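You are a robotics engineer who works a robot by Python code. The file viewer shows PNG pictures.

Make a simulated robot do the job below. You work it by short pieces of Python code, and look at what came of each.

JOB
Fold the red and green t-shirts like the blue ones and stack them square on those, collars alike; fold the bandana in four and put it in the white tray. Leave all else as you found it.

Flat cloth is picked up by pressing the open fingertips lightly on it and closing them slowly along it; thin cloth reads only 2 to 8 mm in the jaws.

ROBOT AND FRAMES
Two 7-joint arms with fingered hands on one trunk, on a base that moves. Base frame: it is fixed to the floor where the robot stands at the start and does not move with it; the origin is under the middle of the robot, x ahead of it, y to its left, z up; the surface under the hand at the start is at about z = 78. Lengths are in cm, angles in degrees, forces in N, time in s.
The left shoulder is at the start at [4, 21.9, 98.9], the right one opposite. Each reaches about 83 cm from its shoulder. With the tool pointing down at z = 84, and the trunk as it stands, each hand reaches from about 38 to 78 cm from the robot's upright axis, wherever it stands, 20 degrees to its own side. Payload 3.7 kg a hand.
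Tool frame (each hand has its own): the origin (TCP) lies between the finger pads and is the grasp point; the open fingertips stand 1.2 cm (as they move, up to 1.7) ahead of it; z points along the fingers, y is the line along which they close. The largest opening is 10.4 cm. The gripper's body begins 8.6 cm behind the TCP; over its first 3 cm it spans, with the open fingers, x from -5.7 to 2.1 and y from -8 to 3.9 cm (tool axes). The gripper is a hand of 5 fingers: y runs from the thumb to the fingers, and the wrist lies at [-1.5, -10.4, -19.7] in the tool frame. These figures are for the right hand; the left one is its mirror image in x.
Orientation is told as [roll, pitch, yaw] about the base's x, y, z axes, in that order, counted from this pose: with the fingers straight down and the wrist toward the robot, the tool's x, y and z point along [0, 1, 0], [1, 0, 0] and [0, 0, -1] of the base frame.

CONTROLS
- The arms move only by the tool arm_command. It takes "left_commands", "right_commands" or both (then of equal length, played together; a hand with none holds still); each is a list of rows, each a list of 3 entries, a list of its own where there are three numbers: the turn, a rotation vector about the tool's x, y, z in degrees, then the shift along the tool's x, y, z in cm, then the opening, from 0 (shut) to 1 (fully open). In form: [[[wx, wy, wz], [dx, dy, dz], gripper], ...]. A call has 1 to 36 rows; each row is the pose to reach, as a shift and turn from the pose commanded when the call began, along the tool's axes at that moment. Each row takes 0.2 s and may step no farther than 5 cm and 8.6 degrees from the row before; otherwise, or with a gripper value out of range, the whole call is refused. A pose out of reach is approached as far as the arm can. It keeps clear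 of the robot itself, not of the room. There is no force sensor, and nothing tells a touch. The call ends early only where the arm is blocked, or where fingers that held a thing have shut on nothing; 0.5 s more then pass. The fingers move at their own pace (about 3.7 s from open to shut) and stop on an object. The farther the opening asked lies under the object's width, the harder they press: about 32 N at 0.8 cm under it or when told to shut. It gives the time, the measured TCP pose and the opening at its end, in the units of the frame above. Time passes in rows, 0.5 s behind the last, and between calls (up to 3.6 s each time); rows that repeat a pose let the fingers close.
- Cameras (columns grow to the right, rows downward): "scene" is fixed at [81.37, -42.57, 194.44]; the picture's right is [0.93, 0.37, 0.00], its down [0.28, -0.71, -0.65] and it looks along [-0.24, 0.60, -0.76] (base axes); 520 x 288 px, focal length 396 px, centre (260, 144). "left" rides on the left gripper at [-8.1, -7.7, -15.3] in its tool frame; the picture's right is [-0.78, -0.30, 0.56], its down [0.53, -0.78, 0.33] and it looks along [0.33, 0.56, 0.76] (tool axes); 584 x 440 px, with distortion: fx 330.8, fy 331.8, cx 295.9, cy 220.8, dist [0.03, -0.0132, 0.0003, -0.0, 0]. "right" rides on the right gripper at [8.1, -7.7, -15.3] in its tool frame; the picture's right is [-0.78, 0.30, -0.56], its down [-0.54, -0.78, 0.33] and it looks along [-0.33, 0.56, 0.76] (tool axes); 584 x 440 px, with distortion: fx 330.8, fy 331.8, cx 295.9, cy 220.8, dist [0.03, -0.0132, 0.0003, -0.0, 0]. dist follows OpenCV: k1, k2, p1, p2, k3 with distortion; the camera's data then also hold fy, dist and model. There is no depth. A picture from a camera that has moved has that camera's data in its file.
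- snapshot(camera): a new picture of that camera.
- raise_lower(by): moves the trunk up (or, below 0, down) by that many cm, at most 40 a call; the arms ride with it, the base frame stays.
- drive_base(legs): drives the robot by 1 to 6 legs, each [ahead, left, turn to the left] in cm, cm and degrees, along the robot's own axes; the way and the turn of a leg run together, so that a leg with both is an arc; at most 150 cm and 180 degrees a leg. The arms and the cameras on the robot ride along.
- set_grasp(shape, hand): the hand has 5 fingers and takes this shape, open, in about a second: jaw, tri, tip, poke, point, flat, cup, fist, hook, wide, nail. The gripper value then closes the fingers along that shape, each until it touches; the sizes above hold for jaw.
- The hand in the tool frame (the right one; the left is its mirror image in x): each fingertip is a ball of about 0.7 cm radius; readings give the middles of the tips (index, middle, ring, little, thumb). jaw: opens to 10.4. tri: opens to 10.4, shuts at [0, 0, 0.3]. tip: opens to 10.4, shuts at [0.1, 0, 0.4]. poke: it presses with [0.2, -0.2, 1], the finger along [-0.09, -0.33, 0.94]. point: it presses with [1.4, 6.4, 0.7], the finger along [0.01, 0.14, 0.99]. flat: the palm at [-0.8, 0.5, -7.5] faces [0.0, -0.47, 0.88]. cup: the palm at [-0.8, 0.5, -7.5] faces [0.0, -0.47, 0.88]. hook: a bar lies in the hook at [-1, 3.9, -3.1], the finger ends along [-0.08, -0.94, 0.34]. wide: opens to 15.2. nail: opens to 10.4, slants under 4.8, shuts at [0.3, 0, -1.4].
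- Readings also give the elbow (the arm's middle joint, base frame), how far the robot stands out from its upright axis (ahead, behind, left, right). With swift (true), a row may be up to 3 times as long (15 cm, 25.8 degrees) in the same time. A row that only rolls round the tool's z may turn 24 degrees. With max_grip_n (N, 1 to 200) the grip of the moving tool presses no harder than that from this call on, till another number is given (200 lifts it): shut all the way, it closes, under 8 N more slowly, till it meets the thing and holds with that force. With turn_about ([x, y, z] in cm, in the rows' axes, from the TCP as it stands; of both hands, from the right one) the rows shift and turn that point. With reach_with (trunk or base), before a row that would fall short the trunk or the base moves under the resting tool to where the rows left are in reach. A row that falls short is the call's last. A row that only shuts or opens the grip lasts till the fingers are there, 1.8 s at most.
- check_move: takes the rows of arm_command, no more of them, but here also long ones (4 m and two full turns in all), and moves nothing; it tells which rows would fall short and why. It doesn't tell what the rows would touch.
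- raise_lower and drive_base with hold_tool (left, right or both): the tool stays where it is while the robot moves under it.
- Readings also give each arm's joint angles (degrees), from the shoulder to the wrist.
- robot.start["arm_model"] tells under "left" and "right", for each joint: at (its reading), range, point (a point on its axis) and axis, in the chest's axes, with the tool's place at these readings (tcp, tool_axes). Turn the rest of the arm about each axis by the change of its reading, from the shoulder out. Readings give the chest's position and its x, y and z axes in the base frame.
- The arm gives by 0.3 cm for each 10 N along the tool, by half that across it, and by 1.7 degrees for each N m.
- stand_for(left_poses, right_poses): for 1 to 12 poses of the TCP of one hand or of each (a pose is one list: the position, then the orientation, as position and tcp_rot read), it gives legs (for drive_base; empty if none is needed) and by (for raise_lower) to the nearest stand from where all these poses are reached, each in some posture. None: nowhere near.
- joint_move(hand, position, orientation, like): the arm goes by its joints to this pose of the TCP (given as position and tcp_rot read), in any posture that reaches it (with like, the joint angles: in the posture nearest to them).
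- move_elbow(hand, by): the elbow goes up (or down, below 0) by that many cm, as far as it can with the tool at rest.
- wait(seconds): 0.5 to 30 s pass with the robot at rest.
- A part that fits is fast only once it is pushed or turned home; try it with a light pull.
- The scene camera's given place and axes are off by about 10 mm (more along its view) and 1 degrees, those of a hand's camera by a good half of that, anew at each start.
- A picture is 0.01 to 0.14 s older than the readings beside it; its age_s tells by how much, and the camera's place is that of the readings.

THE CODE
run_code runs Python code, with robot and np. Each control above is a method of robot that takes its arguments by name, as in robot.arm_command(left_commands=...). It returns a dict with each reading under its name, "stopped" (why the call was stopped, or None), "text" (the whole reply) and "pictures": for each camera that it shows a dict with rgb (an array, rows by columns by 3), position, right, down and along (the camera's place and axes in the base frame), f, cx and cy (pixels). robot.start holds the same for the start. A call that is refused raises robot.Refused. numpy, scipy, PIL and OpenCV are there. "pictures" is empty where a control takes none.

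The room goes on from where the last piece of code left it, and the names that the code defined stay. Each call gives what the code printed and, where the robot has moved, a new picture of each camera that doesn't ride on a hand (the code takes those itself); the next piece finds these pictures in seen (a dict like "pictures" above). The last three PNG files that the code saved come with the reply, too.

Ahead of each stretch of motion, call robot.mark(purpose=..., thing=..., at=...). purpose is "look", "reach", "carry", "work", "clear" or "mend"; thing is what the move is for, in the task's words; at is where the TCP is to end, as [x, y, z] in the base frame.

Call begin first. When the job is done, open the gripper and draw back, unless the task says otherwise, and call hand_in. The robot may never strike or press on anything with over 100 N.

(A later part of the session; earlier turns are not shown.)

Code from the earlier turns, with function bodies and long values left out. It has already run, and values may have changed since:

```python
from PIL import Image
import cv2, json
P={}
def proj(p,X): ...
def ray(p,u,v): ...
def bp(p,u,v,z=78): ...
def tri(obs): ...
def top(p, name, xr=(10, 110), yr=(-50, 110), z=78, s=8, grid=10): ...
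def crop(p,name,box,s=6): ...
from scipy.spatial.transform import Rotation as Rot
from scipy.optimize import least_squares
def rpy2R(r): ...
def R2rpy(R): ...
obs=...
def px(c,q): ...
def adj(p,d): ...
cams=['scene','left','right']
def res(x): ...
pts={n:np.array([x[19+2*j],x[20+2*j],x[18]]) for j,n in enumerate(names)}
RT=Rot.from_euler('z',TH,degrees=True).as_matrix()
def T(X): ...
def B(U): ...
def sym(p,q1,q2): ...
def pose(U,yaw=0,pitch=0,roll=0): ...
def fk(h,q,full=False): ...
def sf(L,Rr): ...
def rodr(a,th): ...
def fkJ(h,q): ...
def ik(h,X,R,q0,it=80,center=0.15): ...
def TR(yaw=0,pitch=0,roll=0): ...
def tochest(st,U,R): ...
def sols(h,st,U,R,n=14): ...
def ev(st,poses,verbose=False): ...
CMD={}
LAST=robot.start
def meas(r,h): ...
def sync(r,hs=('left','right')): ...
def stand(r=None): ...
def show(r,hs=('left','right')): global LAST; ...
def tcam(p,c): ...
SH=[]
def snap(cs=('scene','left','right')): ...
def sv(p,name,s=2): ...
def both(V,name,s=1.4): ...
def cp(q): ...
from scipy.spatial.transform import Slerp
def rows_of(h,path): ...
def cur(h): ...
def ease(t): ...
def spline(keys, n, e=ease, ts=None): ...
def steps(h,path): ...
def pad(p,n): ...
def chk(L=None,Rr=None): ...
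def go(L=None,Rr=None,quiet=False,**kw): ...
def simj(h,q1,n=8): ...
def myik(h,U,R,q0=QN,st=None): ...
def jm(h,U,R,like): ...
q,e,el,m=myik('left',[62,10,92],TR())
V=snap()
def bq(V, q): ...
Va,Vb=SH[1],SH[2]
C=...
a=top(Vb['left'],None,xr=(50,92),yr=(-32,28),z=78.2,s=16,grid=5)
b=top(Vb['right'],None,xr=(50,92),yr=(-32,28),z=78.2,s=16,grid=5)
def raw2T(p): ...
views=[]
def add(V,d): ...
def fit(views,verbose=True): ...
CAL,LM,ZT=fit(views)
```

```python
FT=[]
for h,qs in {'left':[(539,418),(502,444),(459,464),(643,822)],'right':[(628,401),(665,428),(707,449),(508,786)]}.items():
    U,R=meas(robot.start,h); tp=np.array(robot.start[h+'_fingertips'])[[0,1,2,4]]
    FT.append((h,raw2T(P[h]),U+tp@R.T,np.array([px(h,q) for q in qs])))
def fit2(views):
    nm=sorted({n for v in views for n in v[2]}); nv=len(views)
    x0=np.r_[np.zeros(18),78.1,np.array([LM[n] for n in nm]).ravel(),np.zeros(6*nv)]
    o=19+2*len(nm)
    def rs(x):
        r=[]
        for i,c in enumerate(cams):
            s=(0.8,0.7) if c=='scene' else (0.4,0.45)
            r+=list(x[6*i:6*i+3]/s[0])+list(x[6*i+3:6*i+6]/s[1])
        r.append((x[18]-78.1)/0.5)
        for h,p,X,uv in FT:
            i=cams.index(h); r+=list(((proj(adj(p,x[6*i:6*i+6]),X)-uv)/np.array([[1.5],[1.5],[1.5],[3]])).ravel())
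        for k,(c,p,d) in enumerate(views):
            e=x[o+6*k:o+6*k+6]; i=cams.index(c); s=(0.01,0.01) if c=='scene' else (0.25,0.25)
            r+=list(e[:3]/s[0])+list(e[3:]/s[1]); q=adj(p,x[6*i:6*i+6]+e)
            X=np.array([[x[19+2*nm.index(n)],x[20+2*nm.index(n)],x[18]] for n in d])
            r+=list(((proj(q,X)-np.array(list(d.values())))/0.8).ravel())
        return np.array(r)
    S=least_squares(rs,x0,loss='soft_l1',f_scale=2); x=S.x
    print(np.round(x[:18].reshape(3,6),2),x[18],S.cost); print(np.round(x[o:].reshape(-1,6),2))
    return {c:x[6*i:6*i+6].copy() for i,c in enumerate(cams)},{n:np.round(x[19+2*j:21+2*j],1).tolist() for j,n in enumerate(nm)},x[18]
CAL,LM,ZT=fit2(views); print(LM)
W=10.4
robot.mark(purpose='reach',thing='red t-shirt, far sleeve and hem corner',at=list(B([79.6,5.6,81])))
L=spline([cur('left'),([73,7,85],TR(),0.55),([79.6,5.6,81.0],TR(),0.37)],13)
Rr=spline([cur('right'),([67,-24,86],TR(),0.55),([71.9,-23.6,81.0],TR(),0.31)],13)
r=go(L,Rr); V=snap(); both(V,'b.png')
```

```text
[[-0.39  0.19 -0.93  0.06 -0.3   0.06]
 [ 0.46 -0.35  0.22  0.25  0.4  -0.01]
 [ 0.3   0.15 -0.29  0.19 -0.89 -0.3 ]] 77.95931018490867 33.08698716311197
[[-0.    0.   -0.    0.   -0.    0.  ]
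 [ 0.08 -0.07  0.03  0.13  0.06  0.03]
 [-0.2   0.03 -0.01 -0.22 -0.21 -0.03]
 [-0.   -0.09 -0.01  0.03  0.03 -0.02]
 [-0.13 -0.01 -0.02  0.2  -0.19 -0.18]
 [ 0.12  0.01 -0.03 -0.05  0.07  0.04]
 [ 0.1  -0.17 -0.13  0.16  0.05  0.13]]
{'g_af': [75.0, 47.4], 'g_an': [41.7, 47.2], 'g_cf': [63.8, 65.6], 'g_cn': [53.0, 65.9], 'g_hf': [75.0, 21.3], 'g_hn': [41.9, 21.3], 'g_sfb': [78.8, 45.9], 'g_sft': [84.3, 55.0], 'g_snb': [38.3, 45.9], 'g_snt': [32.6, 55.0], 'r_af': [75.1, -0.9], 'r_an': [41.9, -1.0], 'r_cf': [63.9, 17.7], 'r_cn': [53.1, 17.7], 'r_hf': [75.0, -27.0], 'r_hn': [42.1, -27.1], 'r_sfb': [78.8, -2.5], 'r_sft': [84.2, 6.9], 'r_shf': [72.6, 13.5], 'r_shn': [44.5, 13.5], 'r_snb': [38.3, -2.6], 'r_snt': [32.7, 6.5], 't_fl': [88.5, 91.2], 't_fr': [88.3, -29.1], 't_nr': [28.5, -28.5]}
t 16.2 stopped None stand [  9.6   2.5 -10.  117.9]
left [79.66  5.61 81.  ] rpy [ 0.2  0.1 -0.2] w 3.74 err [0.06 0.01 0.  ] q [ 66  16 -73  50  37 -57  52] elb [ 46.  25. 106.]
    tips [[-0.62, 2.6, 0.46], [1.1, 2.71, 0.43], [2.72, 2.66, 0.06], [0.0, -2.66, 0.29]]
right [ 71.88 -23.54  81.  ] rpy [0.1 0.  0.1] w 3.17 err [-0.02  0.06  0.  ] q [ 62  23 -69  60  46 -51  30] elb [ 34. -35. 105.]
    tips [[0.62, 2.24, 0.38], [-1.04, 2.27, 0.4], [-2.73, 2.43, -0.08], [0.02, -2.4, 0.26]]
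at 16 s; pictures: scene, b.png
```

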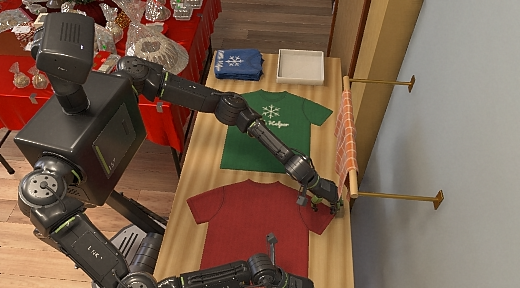

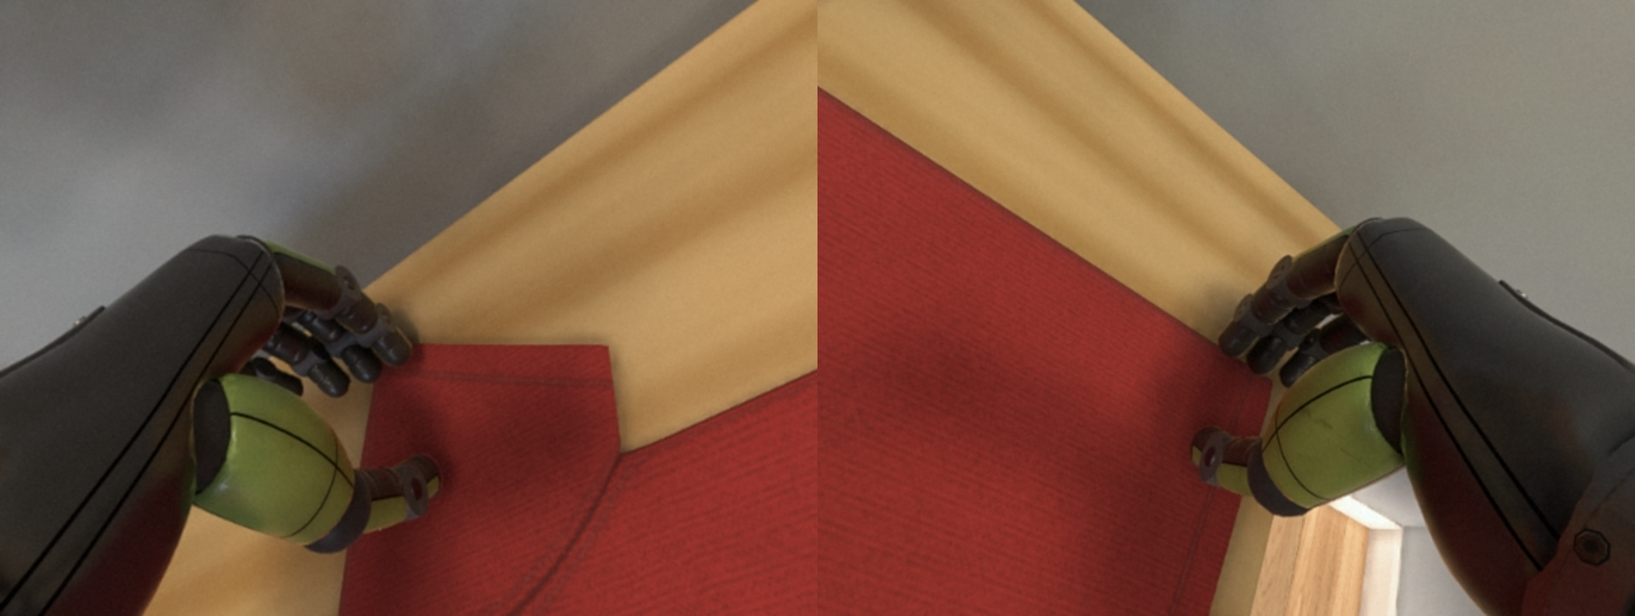

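```python
def local(V,name,half=9,z=78.1,hs=('left','right'),s=40):
    ims=[]
    for h in hs:
        U,R=meas(LAST,h); xr=(round(U[0])-half,round(U[0])+half); yr=(round(U[1])-half,round(U[1])+half)
        im=top(V[h],None,xr=xr,yr=yr,z=z,s=s,grid=2)
        for t in np.array(LAST[h+'_fingertips'])[[0,1,2,4]]:
            X=U+R@t; cv2.circle(im,(int((X[0]-xr[0])*s),int((yr[1]-X[1])*s)),int(0.7*s),(0,255,255),1)
        ims.append(im)
    Image.fromarray(np.hstack(ims)).save(name)
local(V,'a.png')
```

```text
at 16 s; pictures: a.png
```

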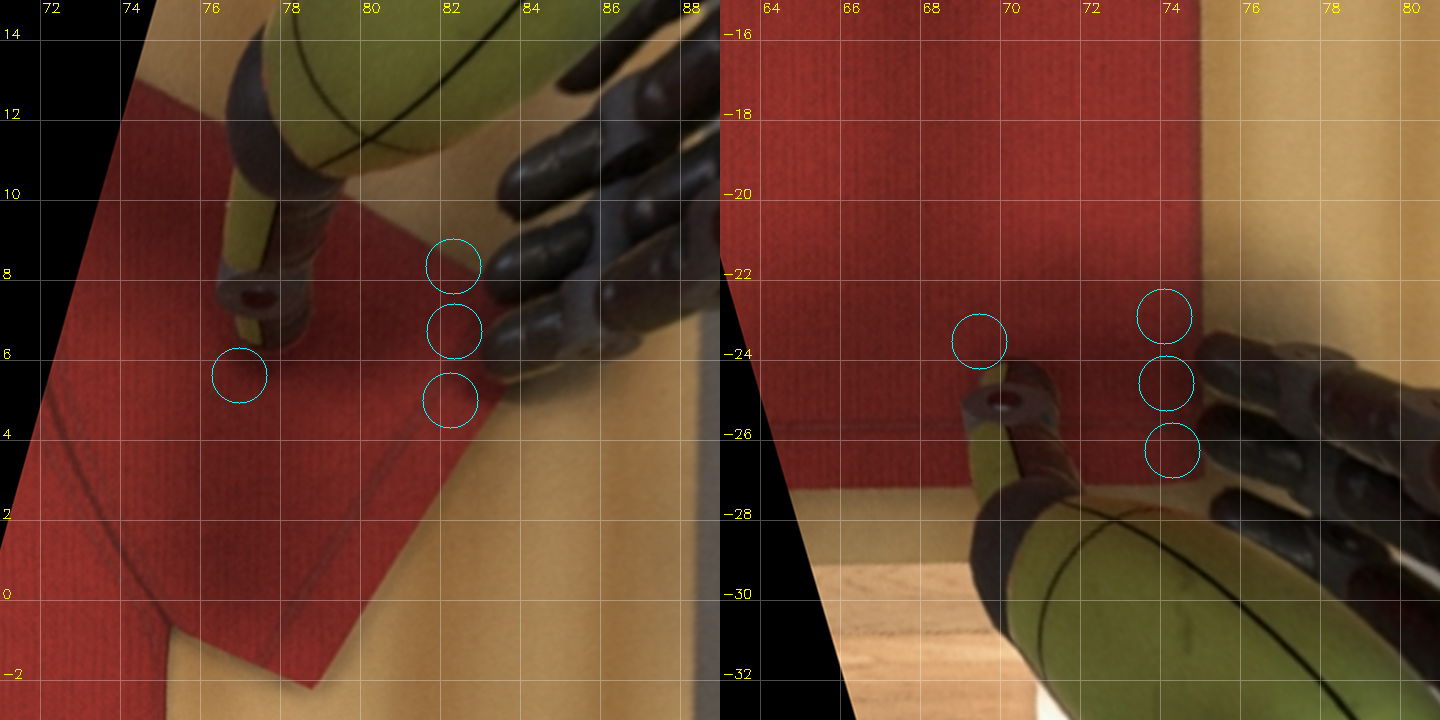

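```python
L=spline([cur('left'),([79.6,5.3,79.0],TR(pitch=-1.5),0.37)],4)
Rr=spline([cur('right'),([72.1,-24.6,79.0],TR(pitch=-1.5),0.31)],4)
r=go(L,Rr); V=snap(); both(V,'b.png')
```

```text
t 17.4 stopped None stand [  9.4   2.6  -9.9 117.8]
left [79.64  5.35 79.29] rpy [ 0.1 -1.3 -0.3] w 3.78 err [0.04 0.05 0.29] q [ 64  14 -74  48  34 -54  54] elb [ 46.  25. 105.]
    tips [[-0.62, 2.6, 0.46], [1.1, 2.71, 0.43], [2.72, 2.66, 0.06], [0.0, -2.66, 0.29]]
right [ 72.16 -24.48  79.33] rpy [-0.  -1.6  0.2] w 3.23 err [0.06 0.12 0.33] q [ 61  23 -71  58  46 -46  30] elb [ 34. -35. 104.]
    tips [[0.62, 2.24, 0.38], [-1.04, 2.27, 0.4], [-2.73, 2.43, -0.08], [0.14, -2.39, 0.32]]
at 17 s; pictures: scene, b.png
```

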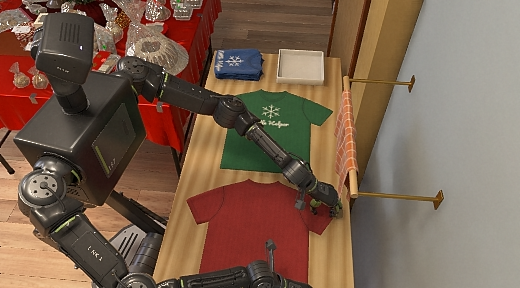

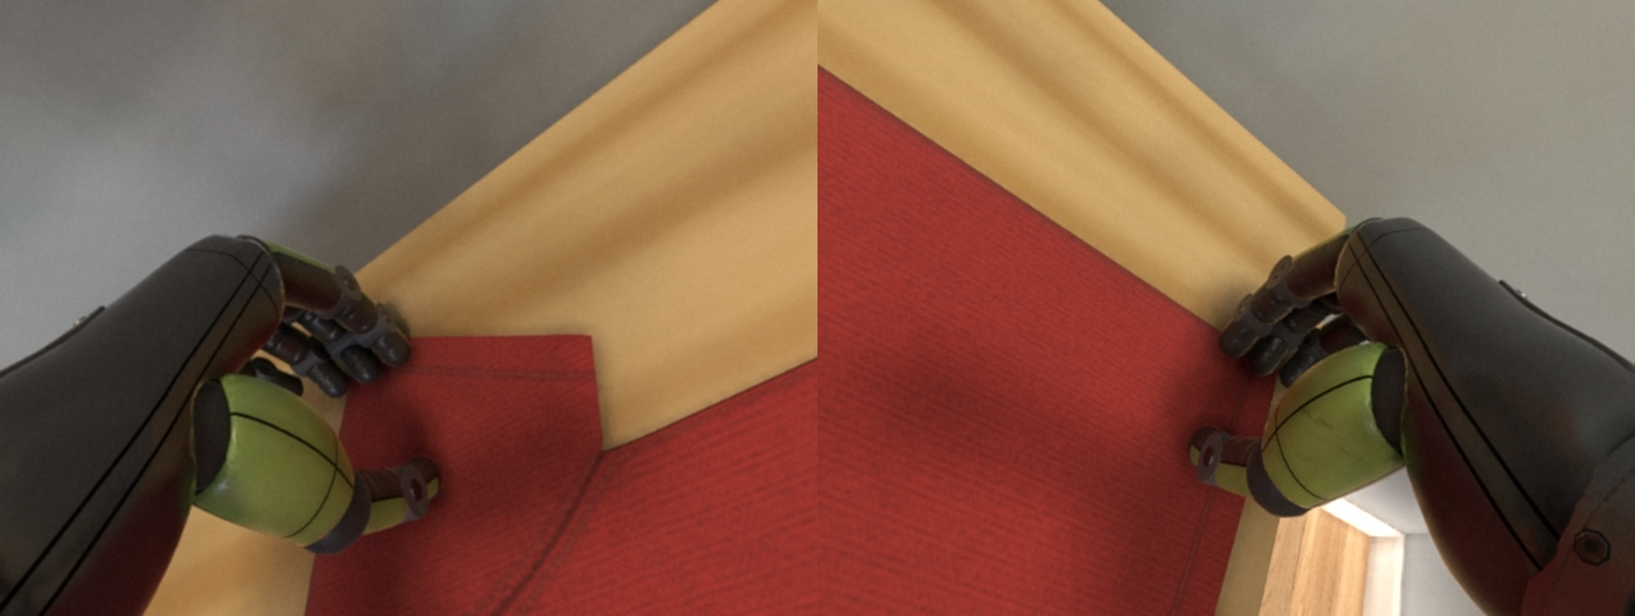

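```python
def pinch(h,fixed='thumb',n=8,dz=0.0,hold=2):
    U,R,g=cur(h); y=R[:,1].copy(); y[2]=0; y/=np.linalg.norm(y); s={'thumb':-1,'fingers':1,None:0}[fixed]
    p=[(U+s*y*g*W/2*t+np.array([0,0,dz*t]),R,g*(1-t)) for t in np.arange(1,n+1)/n]
    return p+[p[-1]]*hold
robot.mark(purpose='work',thing='red t-shirt, pinch far side',at=list(B([77.7,5.3,79.1])))
r=go(pinch('left',n=8,dz=0.1),pinch('right',n=8,dz=0.1)); V=snap(); both(V,'b.png')
```

```text
t 19.8 stopped None stand [  9.4   2.6 -10.  117.8]
left [77.71  5.33 79.29] rpy [ 0.  -1.4 -0.2] w 0.22 err [0.04 0.03 0.19] q [ 63  18 -76  56  33 -57  59] elb [ 46.  27. 104.]
    tips [[-0.66, 1.2, 0.47], [1.07, 0.43, 0.19], [2.74, 0.34, -0.03], [-0.35, 0.31, -0.13]]
right [ 70.49 -24.63  79.23] rpy [-0.1 -1.6  0.1] w 0.26 err [ 0.01 -0.03  0.13] q [ 60  27 -71  64  44 -48  34] elb [ 32. -36. 104.]
    tips [[0.66, 1.1, 0.41], [-1.05, 0.83, 0.37], [-2.66, 0.28, -0.07], [0.05, 0.34, -0.12]]
at 20 s; pictures: scene, b.png
```

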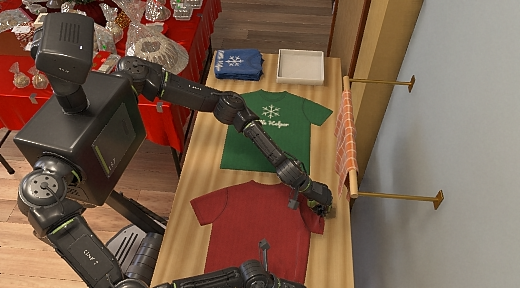

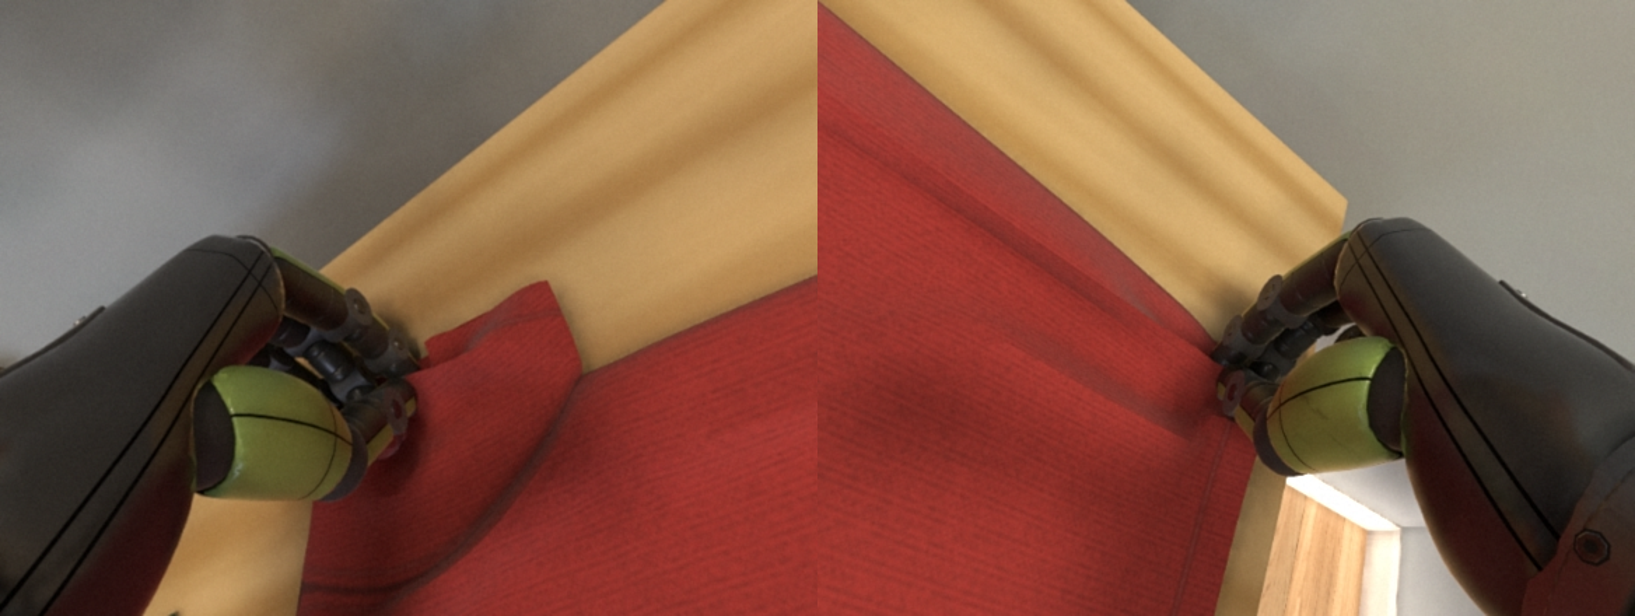

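```python
def tops(V,name,xr=(26,92),yr=(-32,26),z=78.2,s=9,cs=('left','right','scene'),grid=5):
    Image.fromarray(np.hstack([top(V[c],None,xr=xr,yr=yr,z=z,s=s,grid=grid) for c in cs])).save(name)
tops(V,'a.png')
a=np.hstack([V['left']['rgb'][180:380,220:440],V['right']['rgb'][180:380,180:400]]); Image.fromarray(a).resize((1760,800),Image.BICUBIC).save('b.png')
```

```text
at 20 s; pictures: a.png, b.png
```

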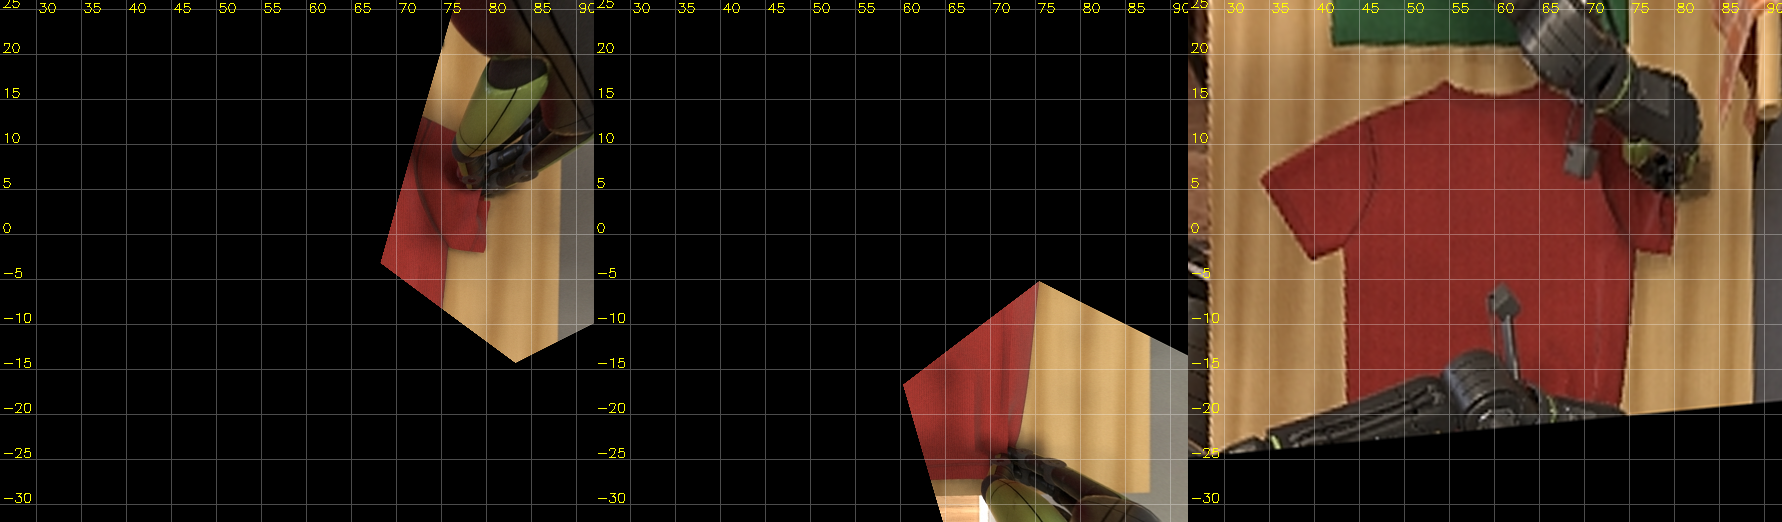

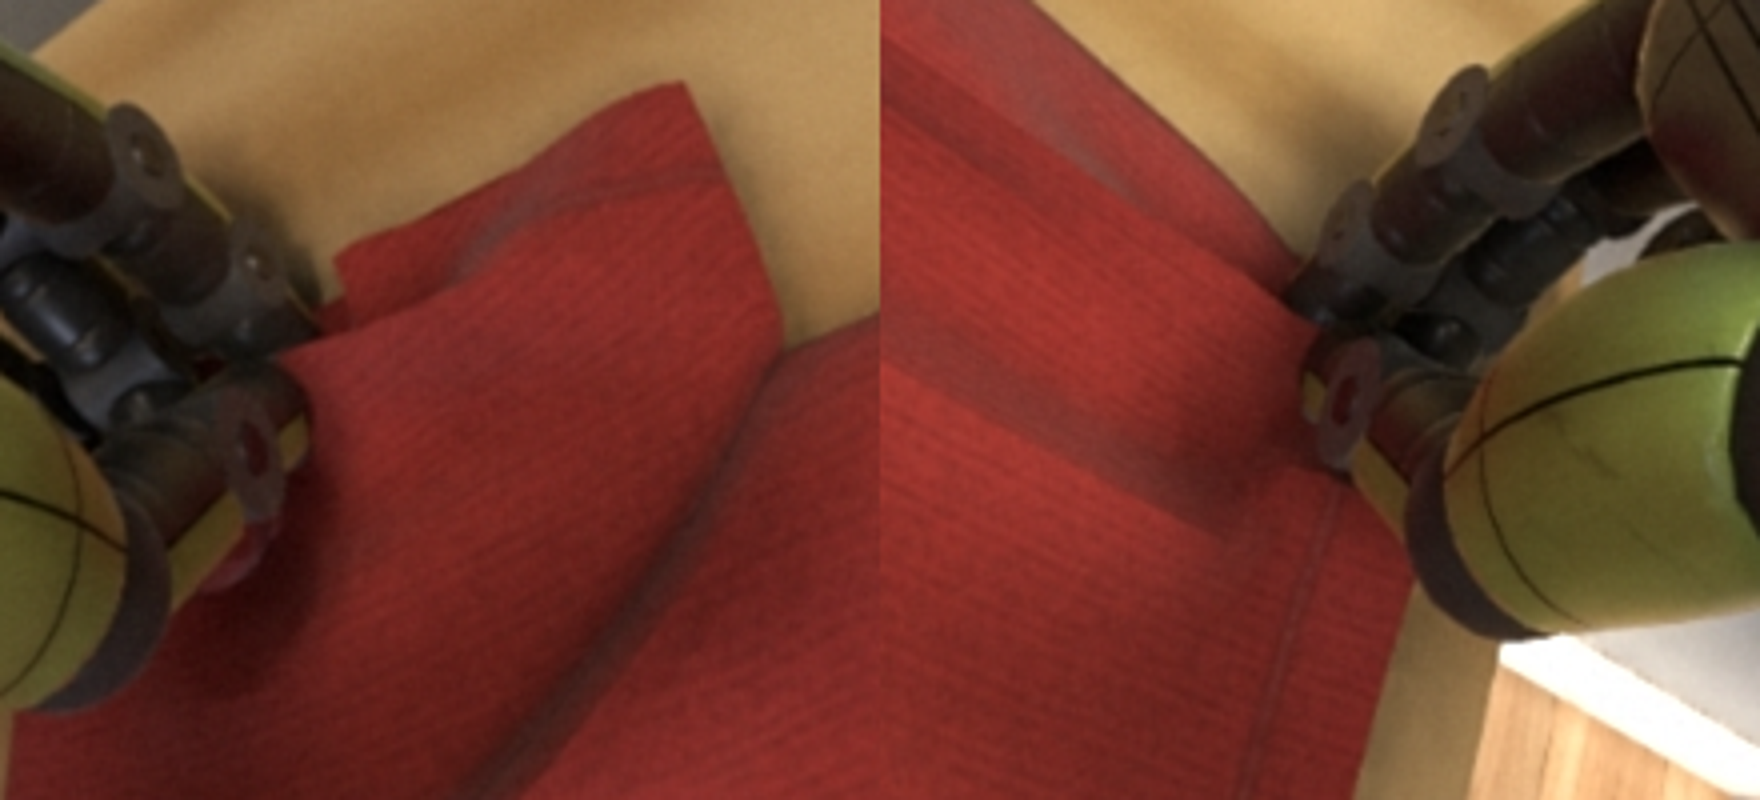

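```python
def arc(h,end,height,pitch_end,n,yaw=None,roll=0,g=0.0,skew=1.0):
    U,R,_=cur(h); end=np.array(end,float); Re=pitch_end if isinstance(pitch_end,np.ndarray) else TR(pitch=pitch_end,yaw=yaw or 0,roll=roll)
    sl=Slerp([0,1],Rot.from_matrix([R,Re])); out=[]
    for t in ease(np.arange(1,n+1)/n):
        s=(1-np.cos(np.pi*t))/2; s=0.8*s+0.2*t
        X=U+(end-U)*s; X[2]+=height*np.sin(np.pi*t)
        out.append((X,sl(min(1,max(0,t))).as_matrix(),g))
    return out
robot.mark(purpose='work',thing='red t-shirt, fold far side in',at=list(B([59,5.3,80.6])))
L=arc('left',[59.0,5.3,80.6],7.5,-35,16); Rr=arc('right',[66.0,-24.6,80.6],2.2,-40,16)
chk(L,Rr)
r=go(L,Rr); V=snap(); both(V,'b.png'); tops(V,'a.png'); crop(V['scene'],'c.png',(160,140,380,288),6)
```

```text
CHECK every row is in reach
left fingertips at the last pose, as now bent (base frame): [[56.6, 21.3, 80.9], [55.2, 22.7, 80.7], [54.6, 24.3, 80.8], [53.8, 25.7, 81.9], [55.4, 21.3, 80.9]]
right fingertips at the last pose, as now bent (base frame): [[71.2, -4.1, 80.9], [71.3, -6.0, 80.9], [71.2, -7.7, 80.8], [71.0, -9.4, 81.8], [70.3, -5.0, 80.9]]
t 23.5 stopped None stand [  9.4   2.6 -10.  117.8]
left [58.93  5.29 80.67] rpy [ -0.2 -35.   -0.1] w 0.16 err [-0.07 -0.01  0.07] q [ 44  33 -92 110 -28 -88 101] elb [39. 36. 98.]
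    tips [[-0.71, 1.24, 0.47], [1.08, 0.38, 0.18], [2.65, 0.18, -0.01], [-0.44, 0.25, -0.04]]
right [ 65.92 -24.61  80.58] rpy [ -0.3 -39.9   0.2] w 0.0 err [-0.08 -0.01 -0.02] q [ 24  34 -47  89 -32 -27  77] elb [ 19. -38.  94.]
    tips [[0.8, 1.17, 0.44], [-0.86, 0.63, 0.41], [-2.67, -0.04, 0.01], [0.25, 0.35, -0.24]]
at 23 s; pictures: scene, b.png, a.png, c.png
```

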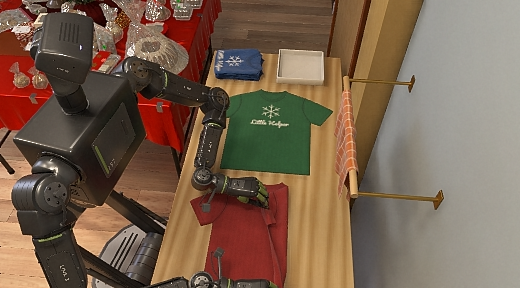

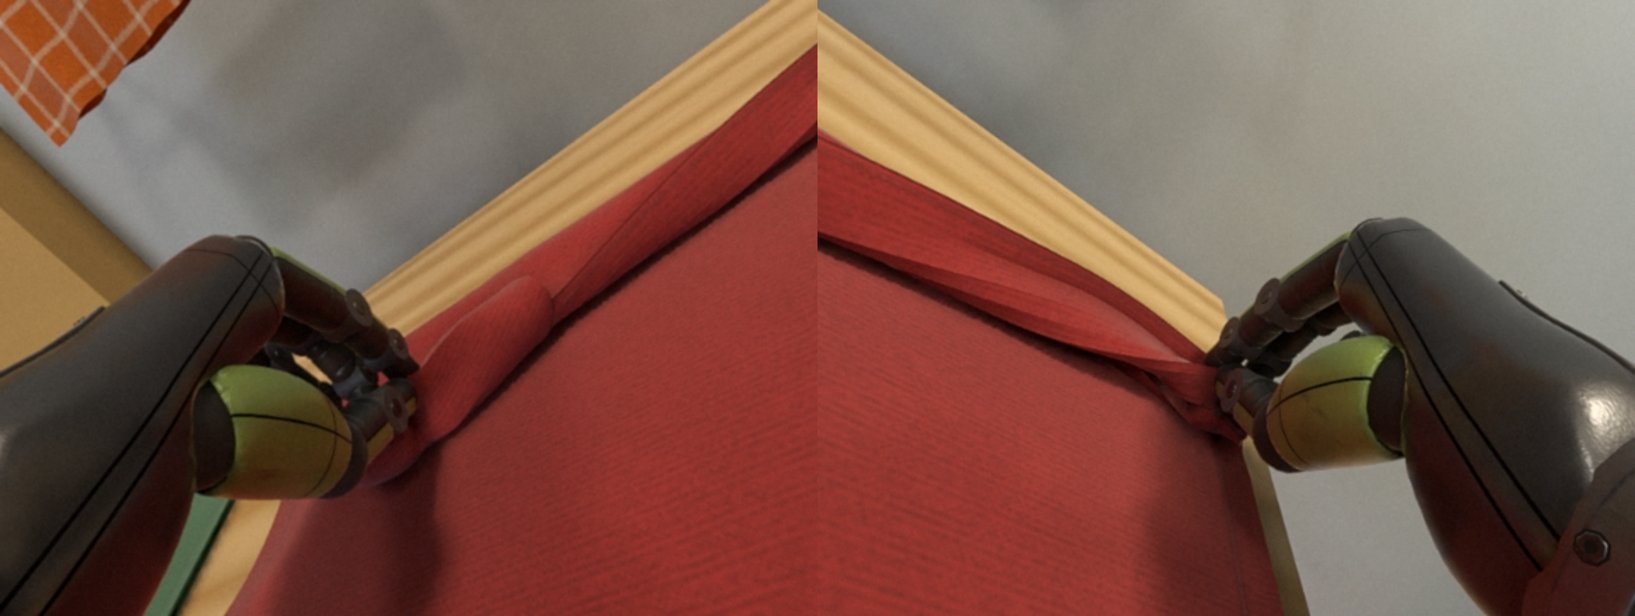

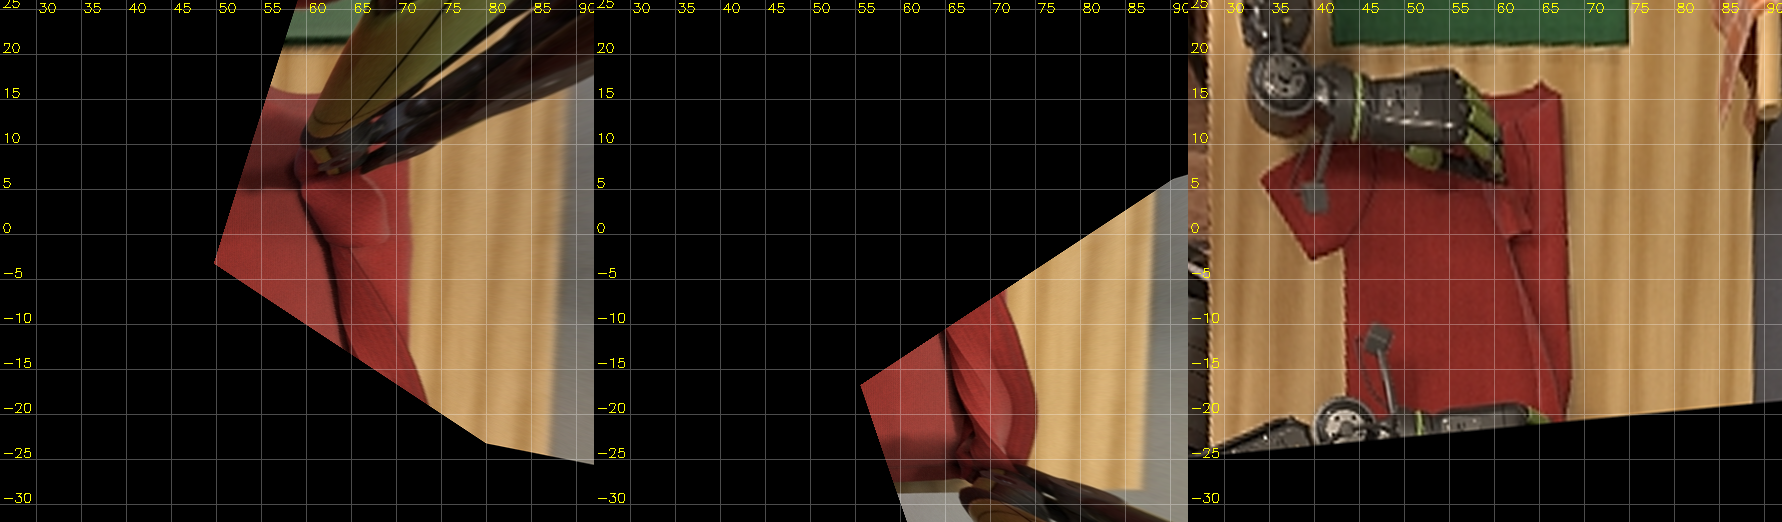

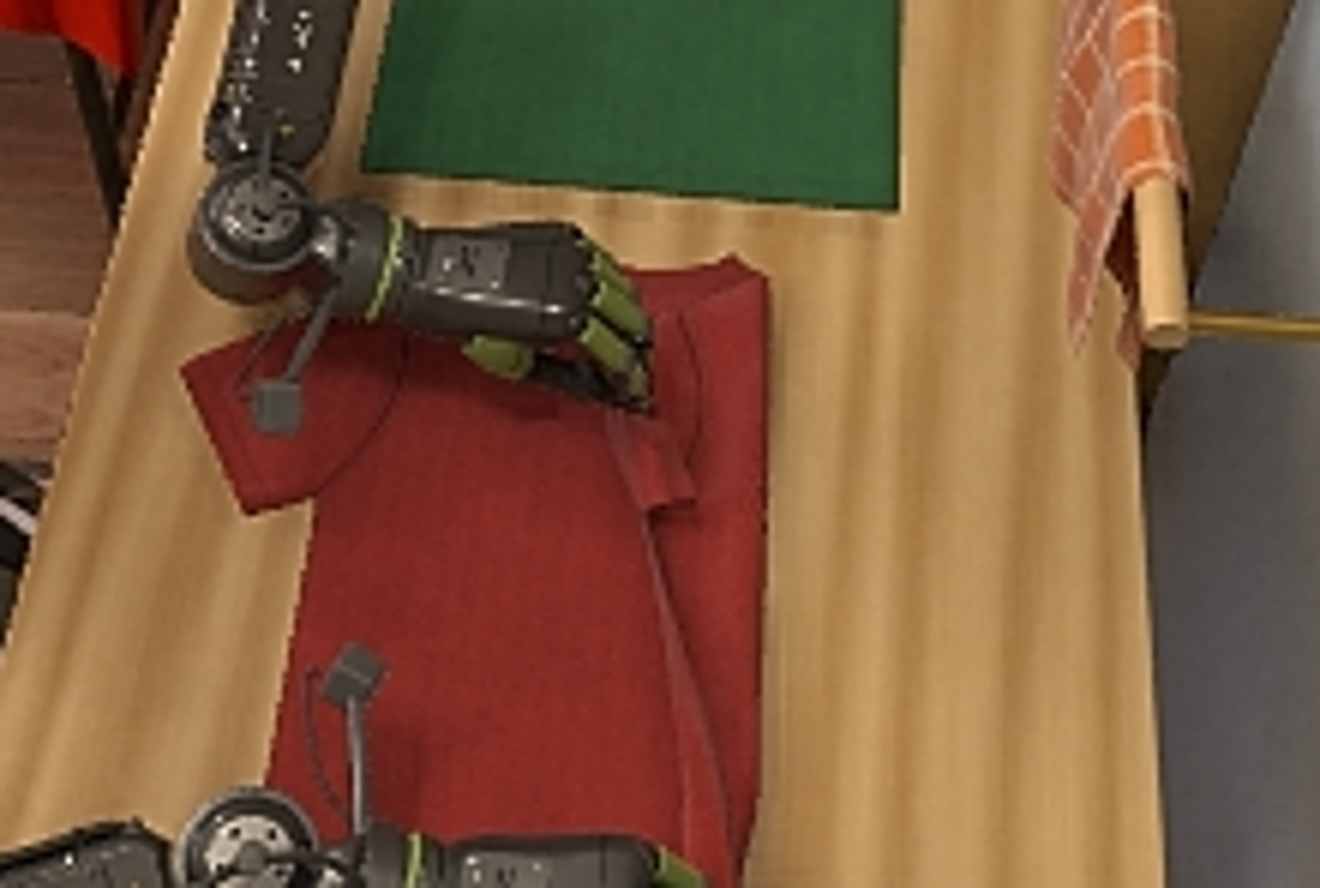

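```python
def zoom(V,name,s=3):
    a=np.hstack([V['left']['rgb'][150:390,210:490],V['right']['rgb'][150:390,110:390]]); Image.fromarray(a).resize((a.shape[1]*s,a.shape[0]*s),Image.BICUBIC).save(name)
def enh(rgb):
    l=rgb.astype(float)/255; return (np.clip(l*1.25,0,1)**0.75*255).astype(np.uint8)
Ve={c:dict(V[c],rgb=enh(V[c]['rgb'])) for c in V}
zoom(Ve,'b.png'); crop(Ve['scene'],'c.png',(235,180,310,288),10)
```

```text
at 23 s; pictures: b.png, c.png
```

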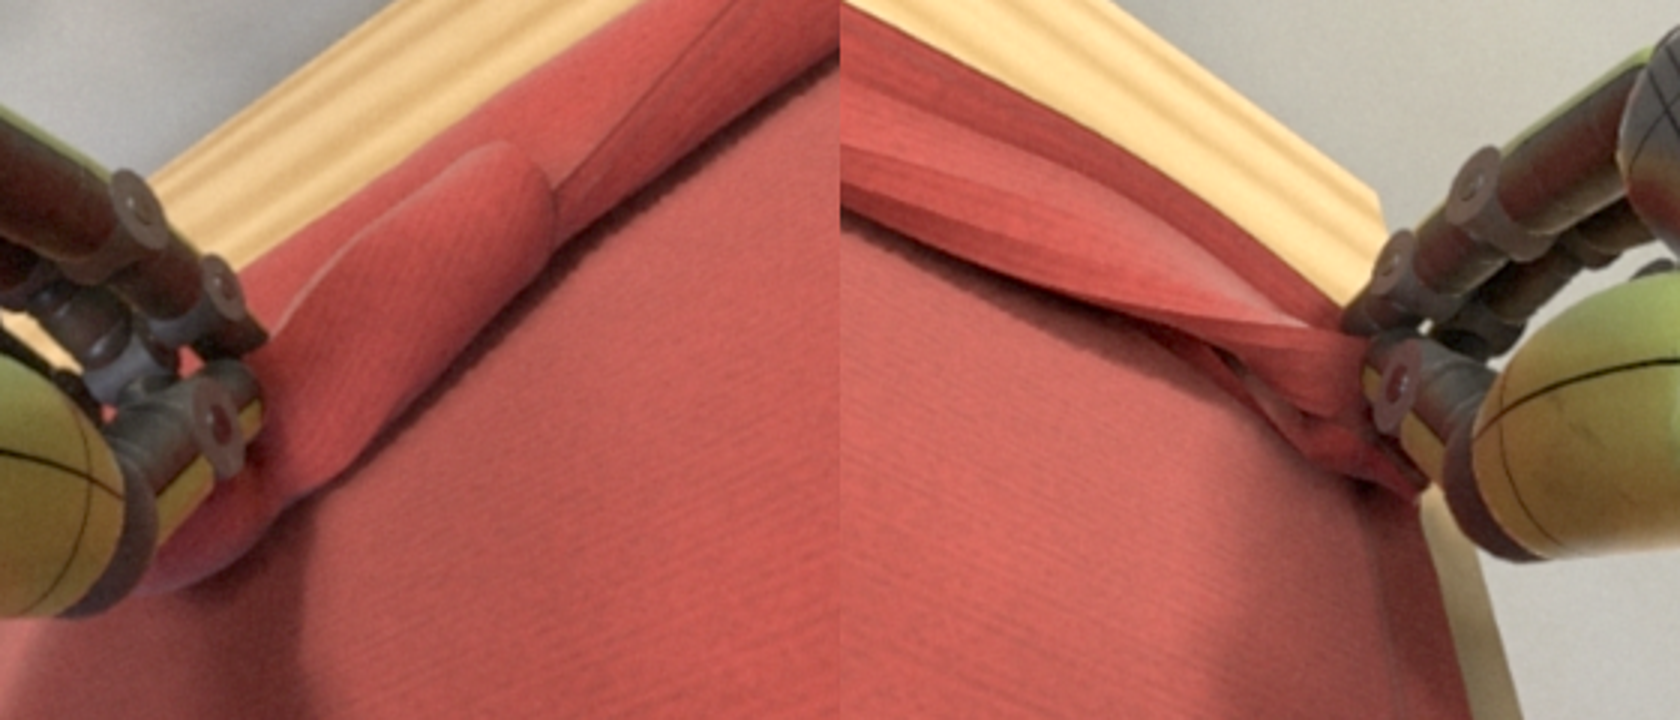

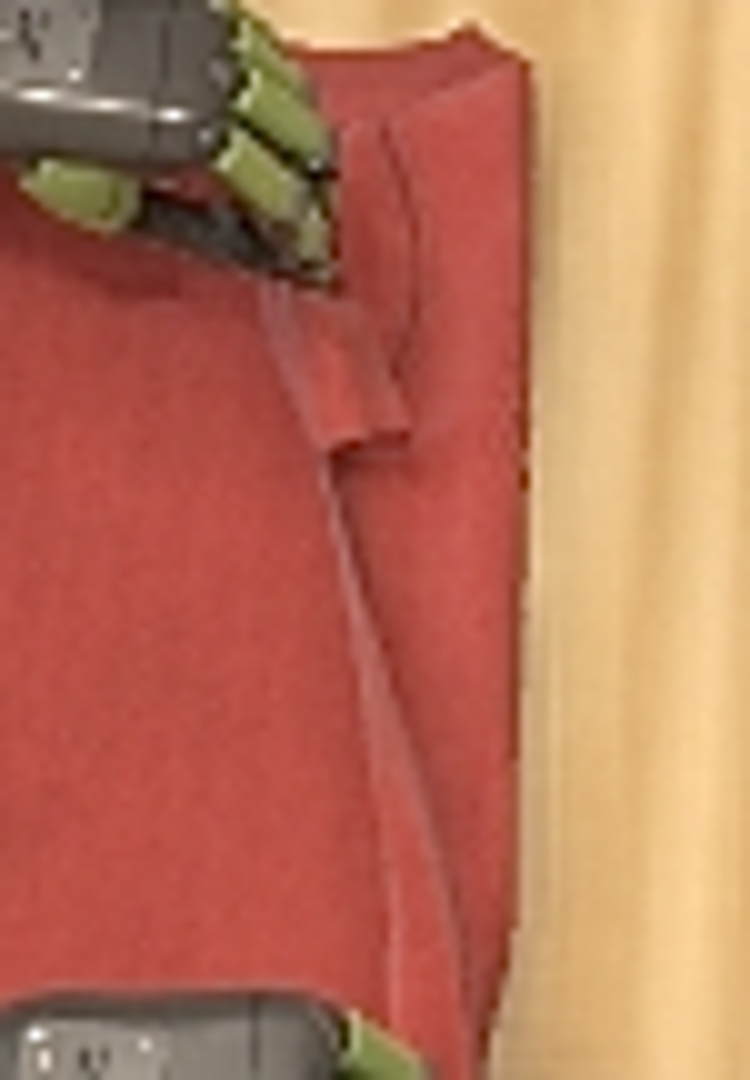

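```python
robot.mark(purpose='clear',thing='red t-shirt, far side',at=list(B([50,5.3,87])))
L=spline([cur('left'),([60.6,5.3,80.8],TR(pitch=-35),0)],3)
Rr=spline([cur('right'),([64.8,-24.6,81.2],TR(pitch=-45),0)],3)
L+=spline([L[-1],([60.2,5.3,81.6],TR(pitch=-35),0.28)],6,e=lambda t:t)
Rr+=spline([Rr[-1],([64.2,-24.6,82.0],TR(pitch=-45),0.28)],6,e=lambda t:t)
L+=spline([L[-1],([56,5.3,85],TR(pitch=-28),0.3),([48,5.3,88],TR(pitch=-8),0.3)],8)
Rr+=spline([Rr[-1],([60,-24.6,84.5],TR(pitch=-35),0.3),([51,-24.6,88],TR(pitch=-8),0.3)],8)
chk(L,Rr)
def look(V=None,box=(160,140,380,288),s=6,**kw):
    V=V or snap(); Ve={c:dict(V[c],rgb=enh(V[c]['rgb'])) for c in V}
    both(Ve,'b.png'); tops(Ve,'a.png',**kw); crop(Ve['scene'],'c.png',box,s); return V
r=go(L,Rr); V=look()
```

```text
CHECK every row is in reach
left fingertips at the last pose, as now bent (base frame): [[46.1, 18.2, 87.7], [44.7, 19.7, 87.9], [44.0, 21.2, 88.0], [43.7, 22.8, 89.3], [45.0, 18.2, 88.1]]
right fingertips at the last pose, as now bent (base frame): [[56.7, -8.2, 87.7], [56.8, -10.0, 87.7], [56.6, -11.9, 88.0], [57.1, -13.5, 89.2], [56.1, -9.1, 88.2]]
t 27.9 stopped None stand [  9.3   2.5 -10.  117.8]
left [48.02  5.27 88.02] rpy [ 0.2 -8.1 -0.1] w 3.14 err [ 0.02 -0.03  0.02] q [  47   32  -77  135    8 -111   88] elb [40. 35. 99.]
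    tips [[-0.51, 2.23, 0.44], [1.17, 2.31, 0.43], [2.68, 2.2, 0.05], [0.02, -2.31, 0.27]]
right [ 51.1  -24.59  88.  ] rpy [ 0.3 -7.9  0.1] w 2.94 err [0.1  0.01 0.  ] q [ 39  56 -55 126  28 -67  54] elb [ 17. -47. 104.]
    tips [[0.67, 2.18, 0.32], [-1.14, 2.25, 0.39], [-2.85, 2.28, 0.03], [0.02, -2.32, 0.26]]
at 28 s; pictures: scene, b.png, a.png, c.png
```

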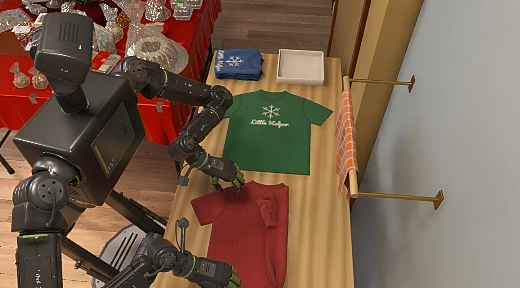

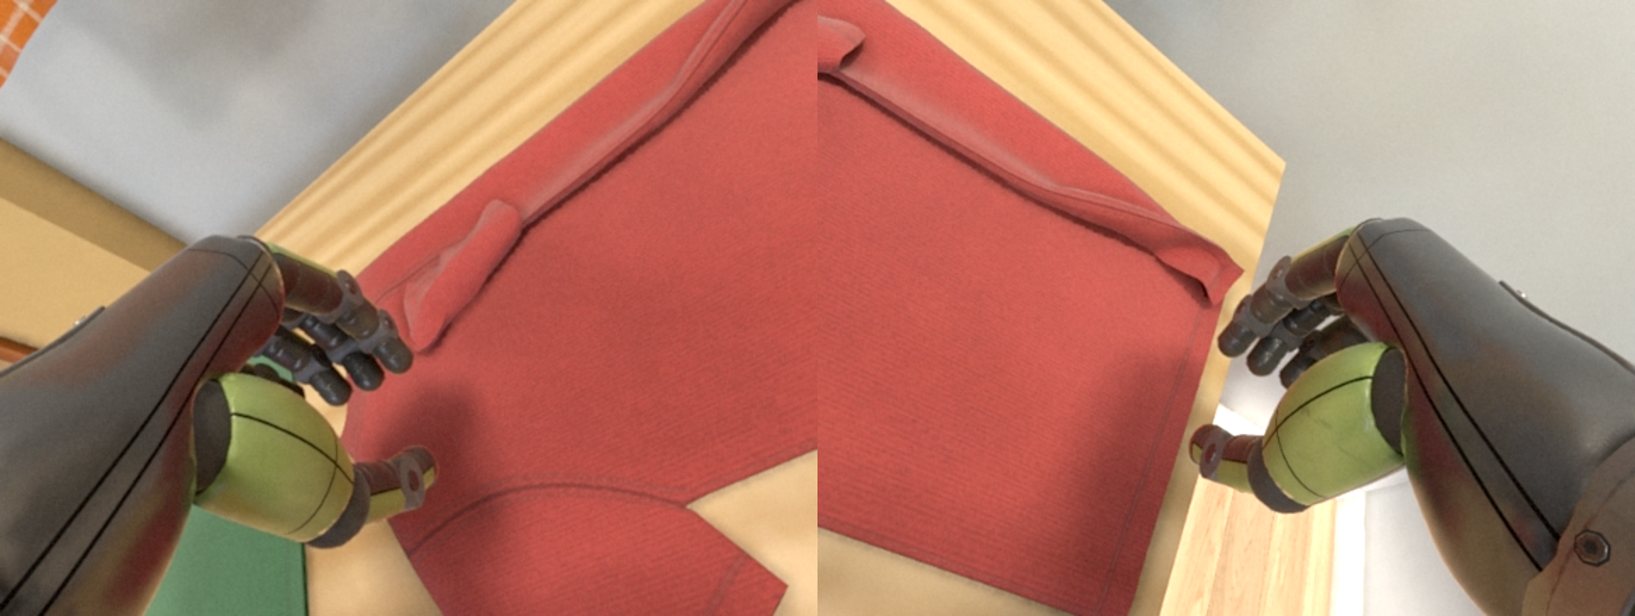

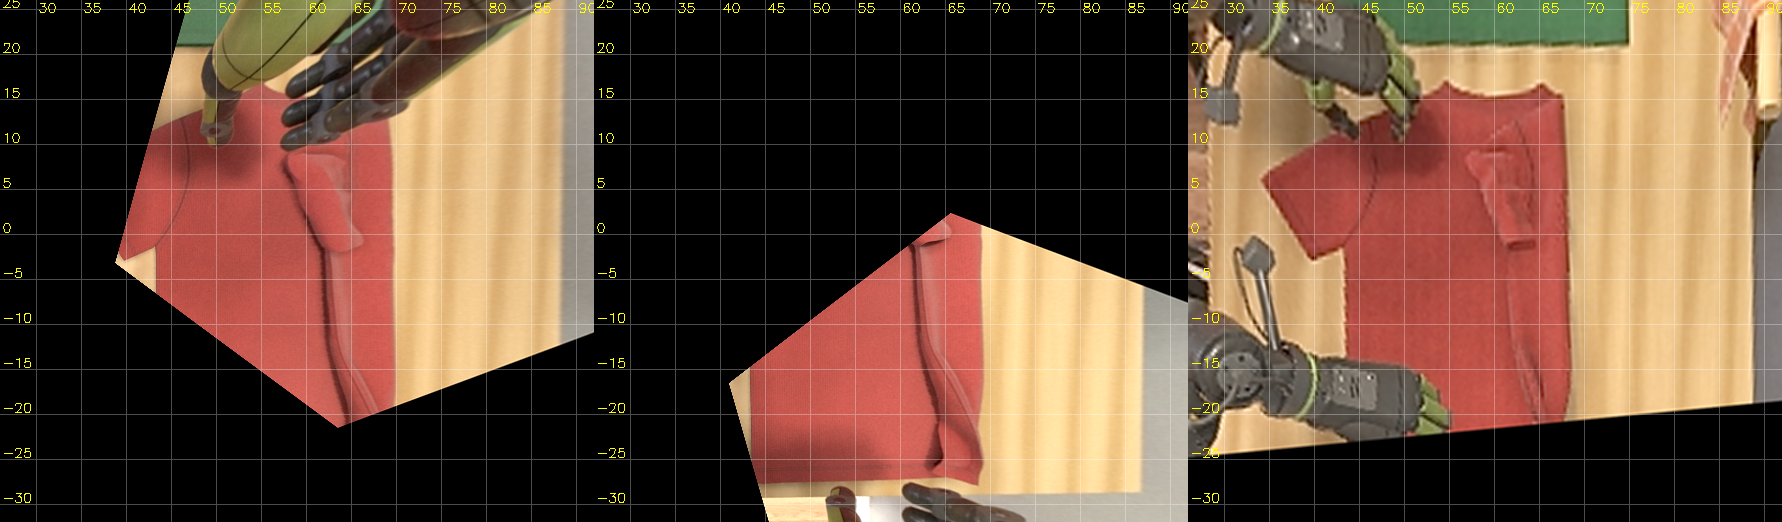

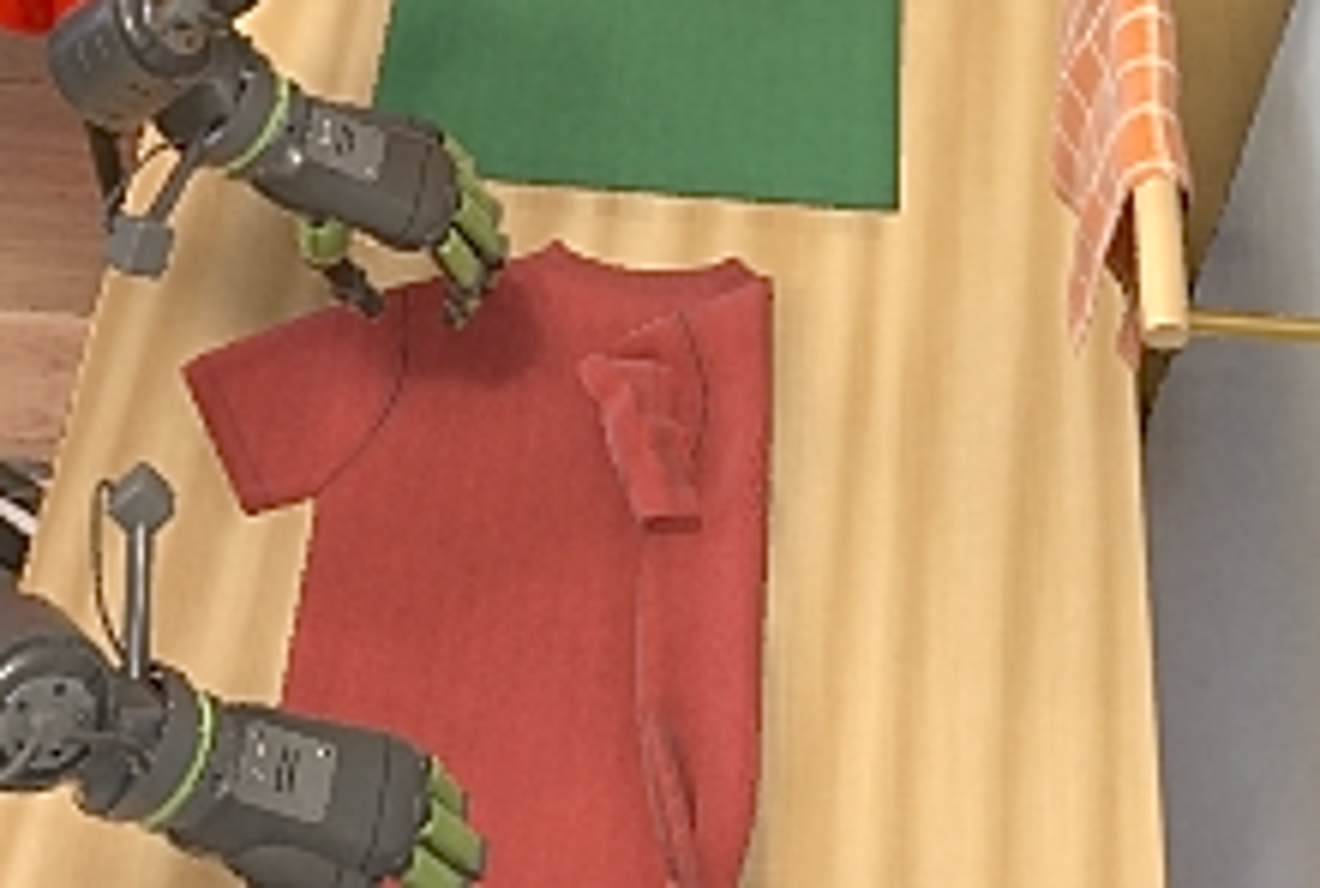

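```python
def sq(V,q,box=(160,140),s=6): return (V['scene'],box[0]+(q[0]+.5)/s-.5,box[1]+(q[1]+.5)/s-.5)
for n,ob in {'cuff low':[bq(V,(866,36)),sq(V,(700,527))],'armpit':[bq(V,(523,226)),bq(V,(826,72)),sq(V,(645,528))],'kink':[bq(V,(675,80)),bq(V,(1060,187))],'near armpit':[bq(V,(685,503)),sq(V,(313,497))],'near cuff low':[bq(V,(789,584)),sq(V,(248,516))],'loop top':[bq(V,(420,352)),sq(V,(580,360))]}.items():
    X,e=tri(ob); print(n,np.round(X,1),e)
print(np.round(bp(*sq(V,(183,368)),78.2),1))
Ve={c:dict(V[c],rgb=enh(V[c]['rgb'])) for c in V}
crop(Ve['left'],'a.png',(250,110,420,280),6); crop(Ve['right'],'b.png',(150,100,330,250),6)
```

```text
cuff low [64.5 -1.3 79. ] [array([4.1, 4.1]), array([-0., -1.])]
armpit [61.4 -1.7 78.7] [array([0.1, 2.4]), array([6.4, 0.4]), array([-0.3, -0.5])]
kink [ 63.2 -13.5  79.7] [array([1.2, 1.2]), array([ 0.6, -1.5])]
near armpit [43.2 -1.4 78.3] [array([1.4, 0.7]), array([ 0.2, -0.1])]
near cuff low [39.8 -3.  78.3] [array([-0.4, -0.3]), array([-0.,  0.])]
loop top [57.   8.1 79.2] [array([-0.2,  0. ]), array([-0. ,  0.1])]
[34.2  6.1 78.2]
at 28 s; pictures: a.png, b.png
```

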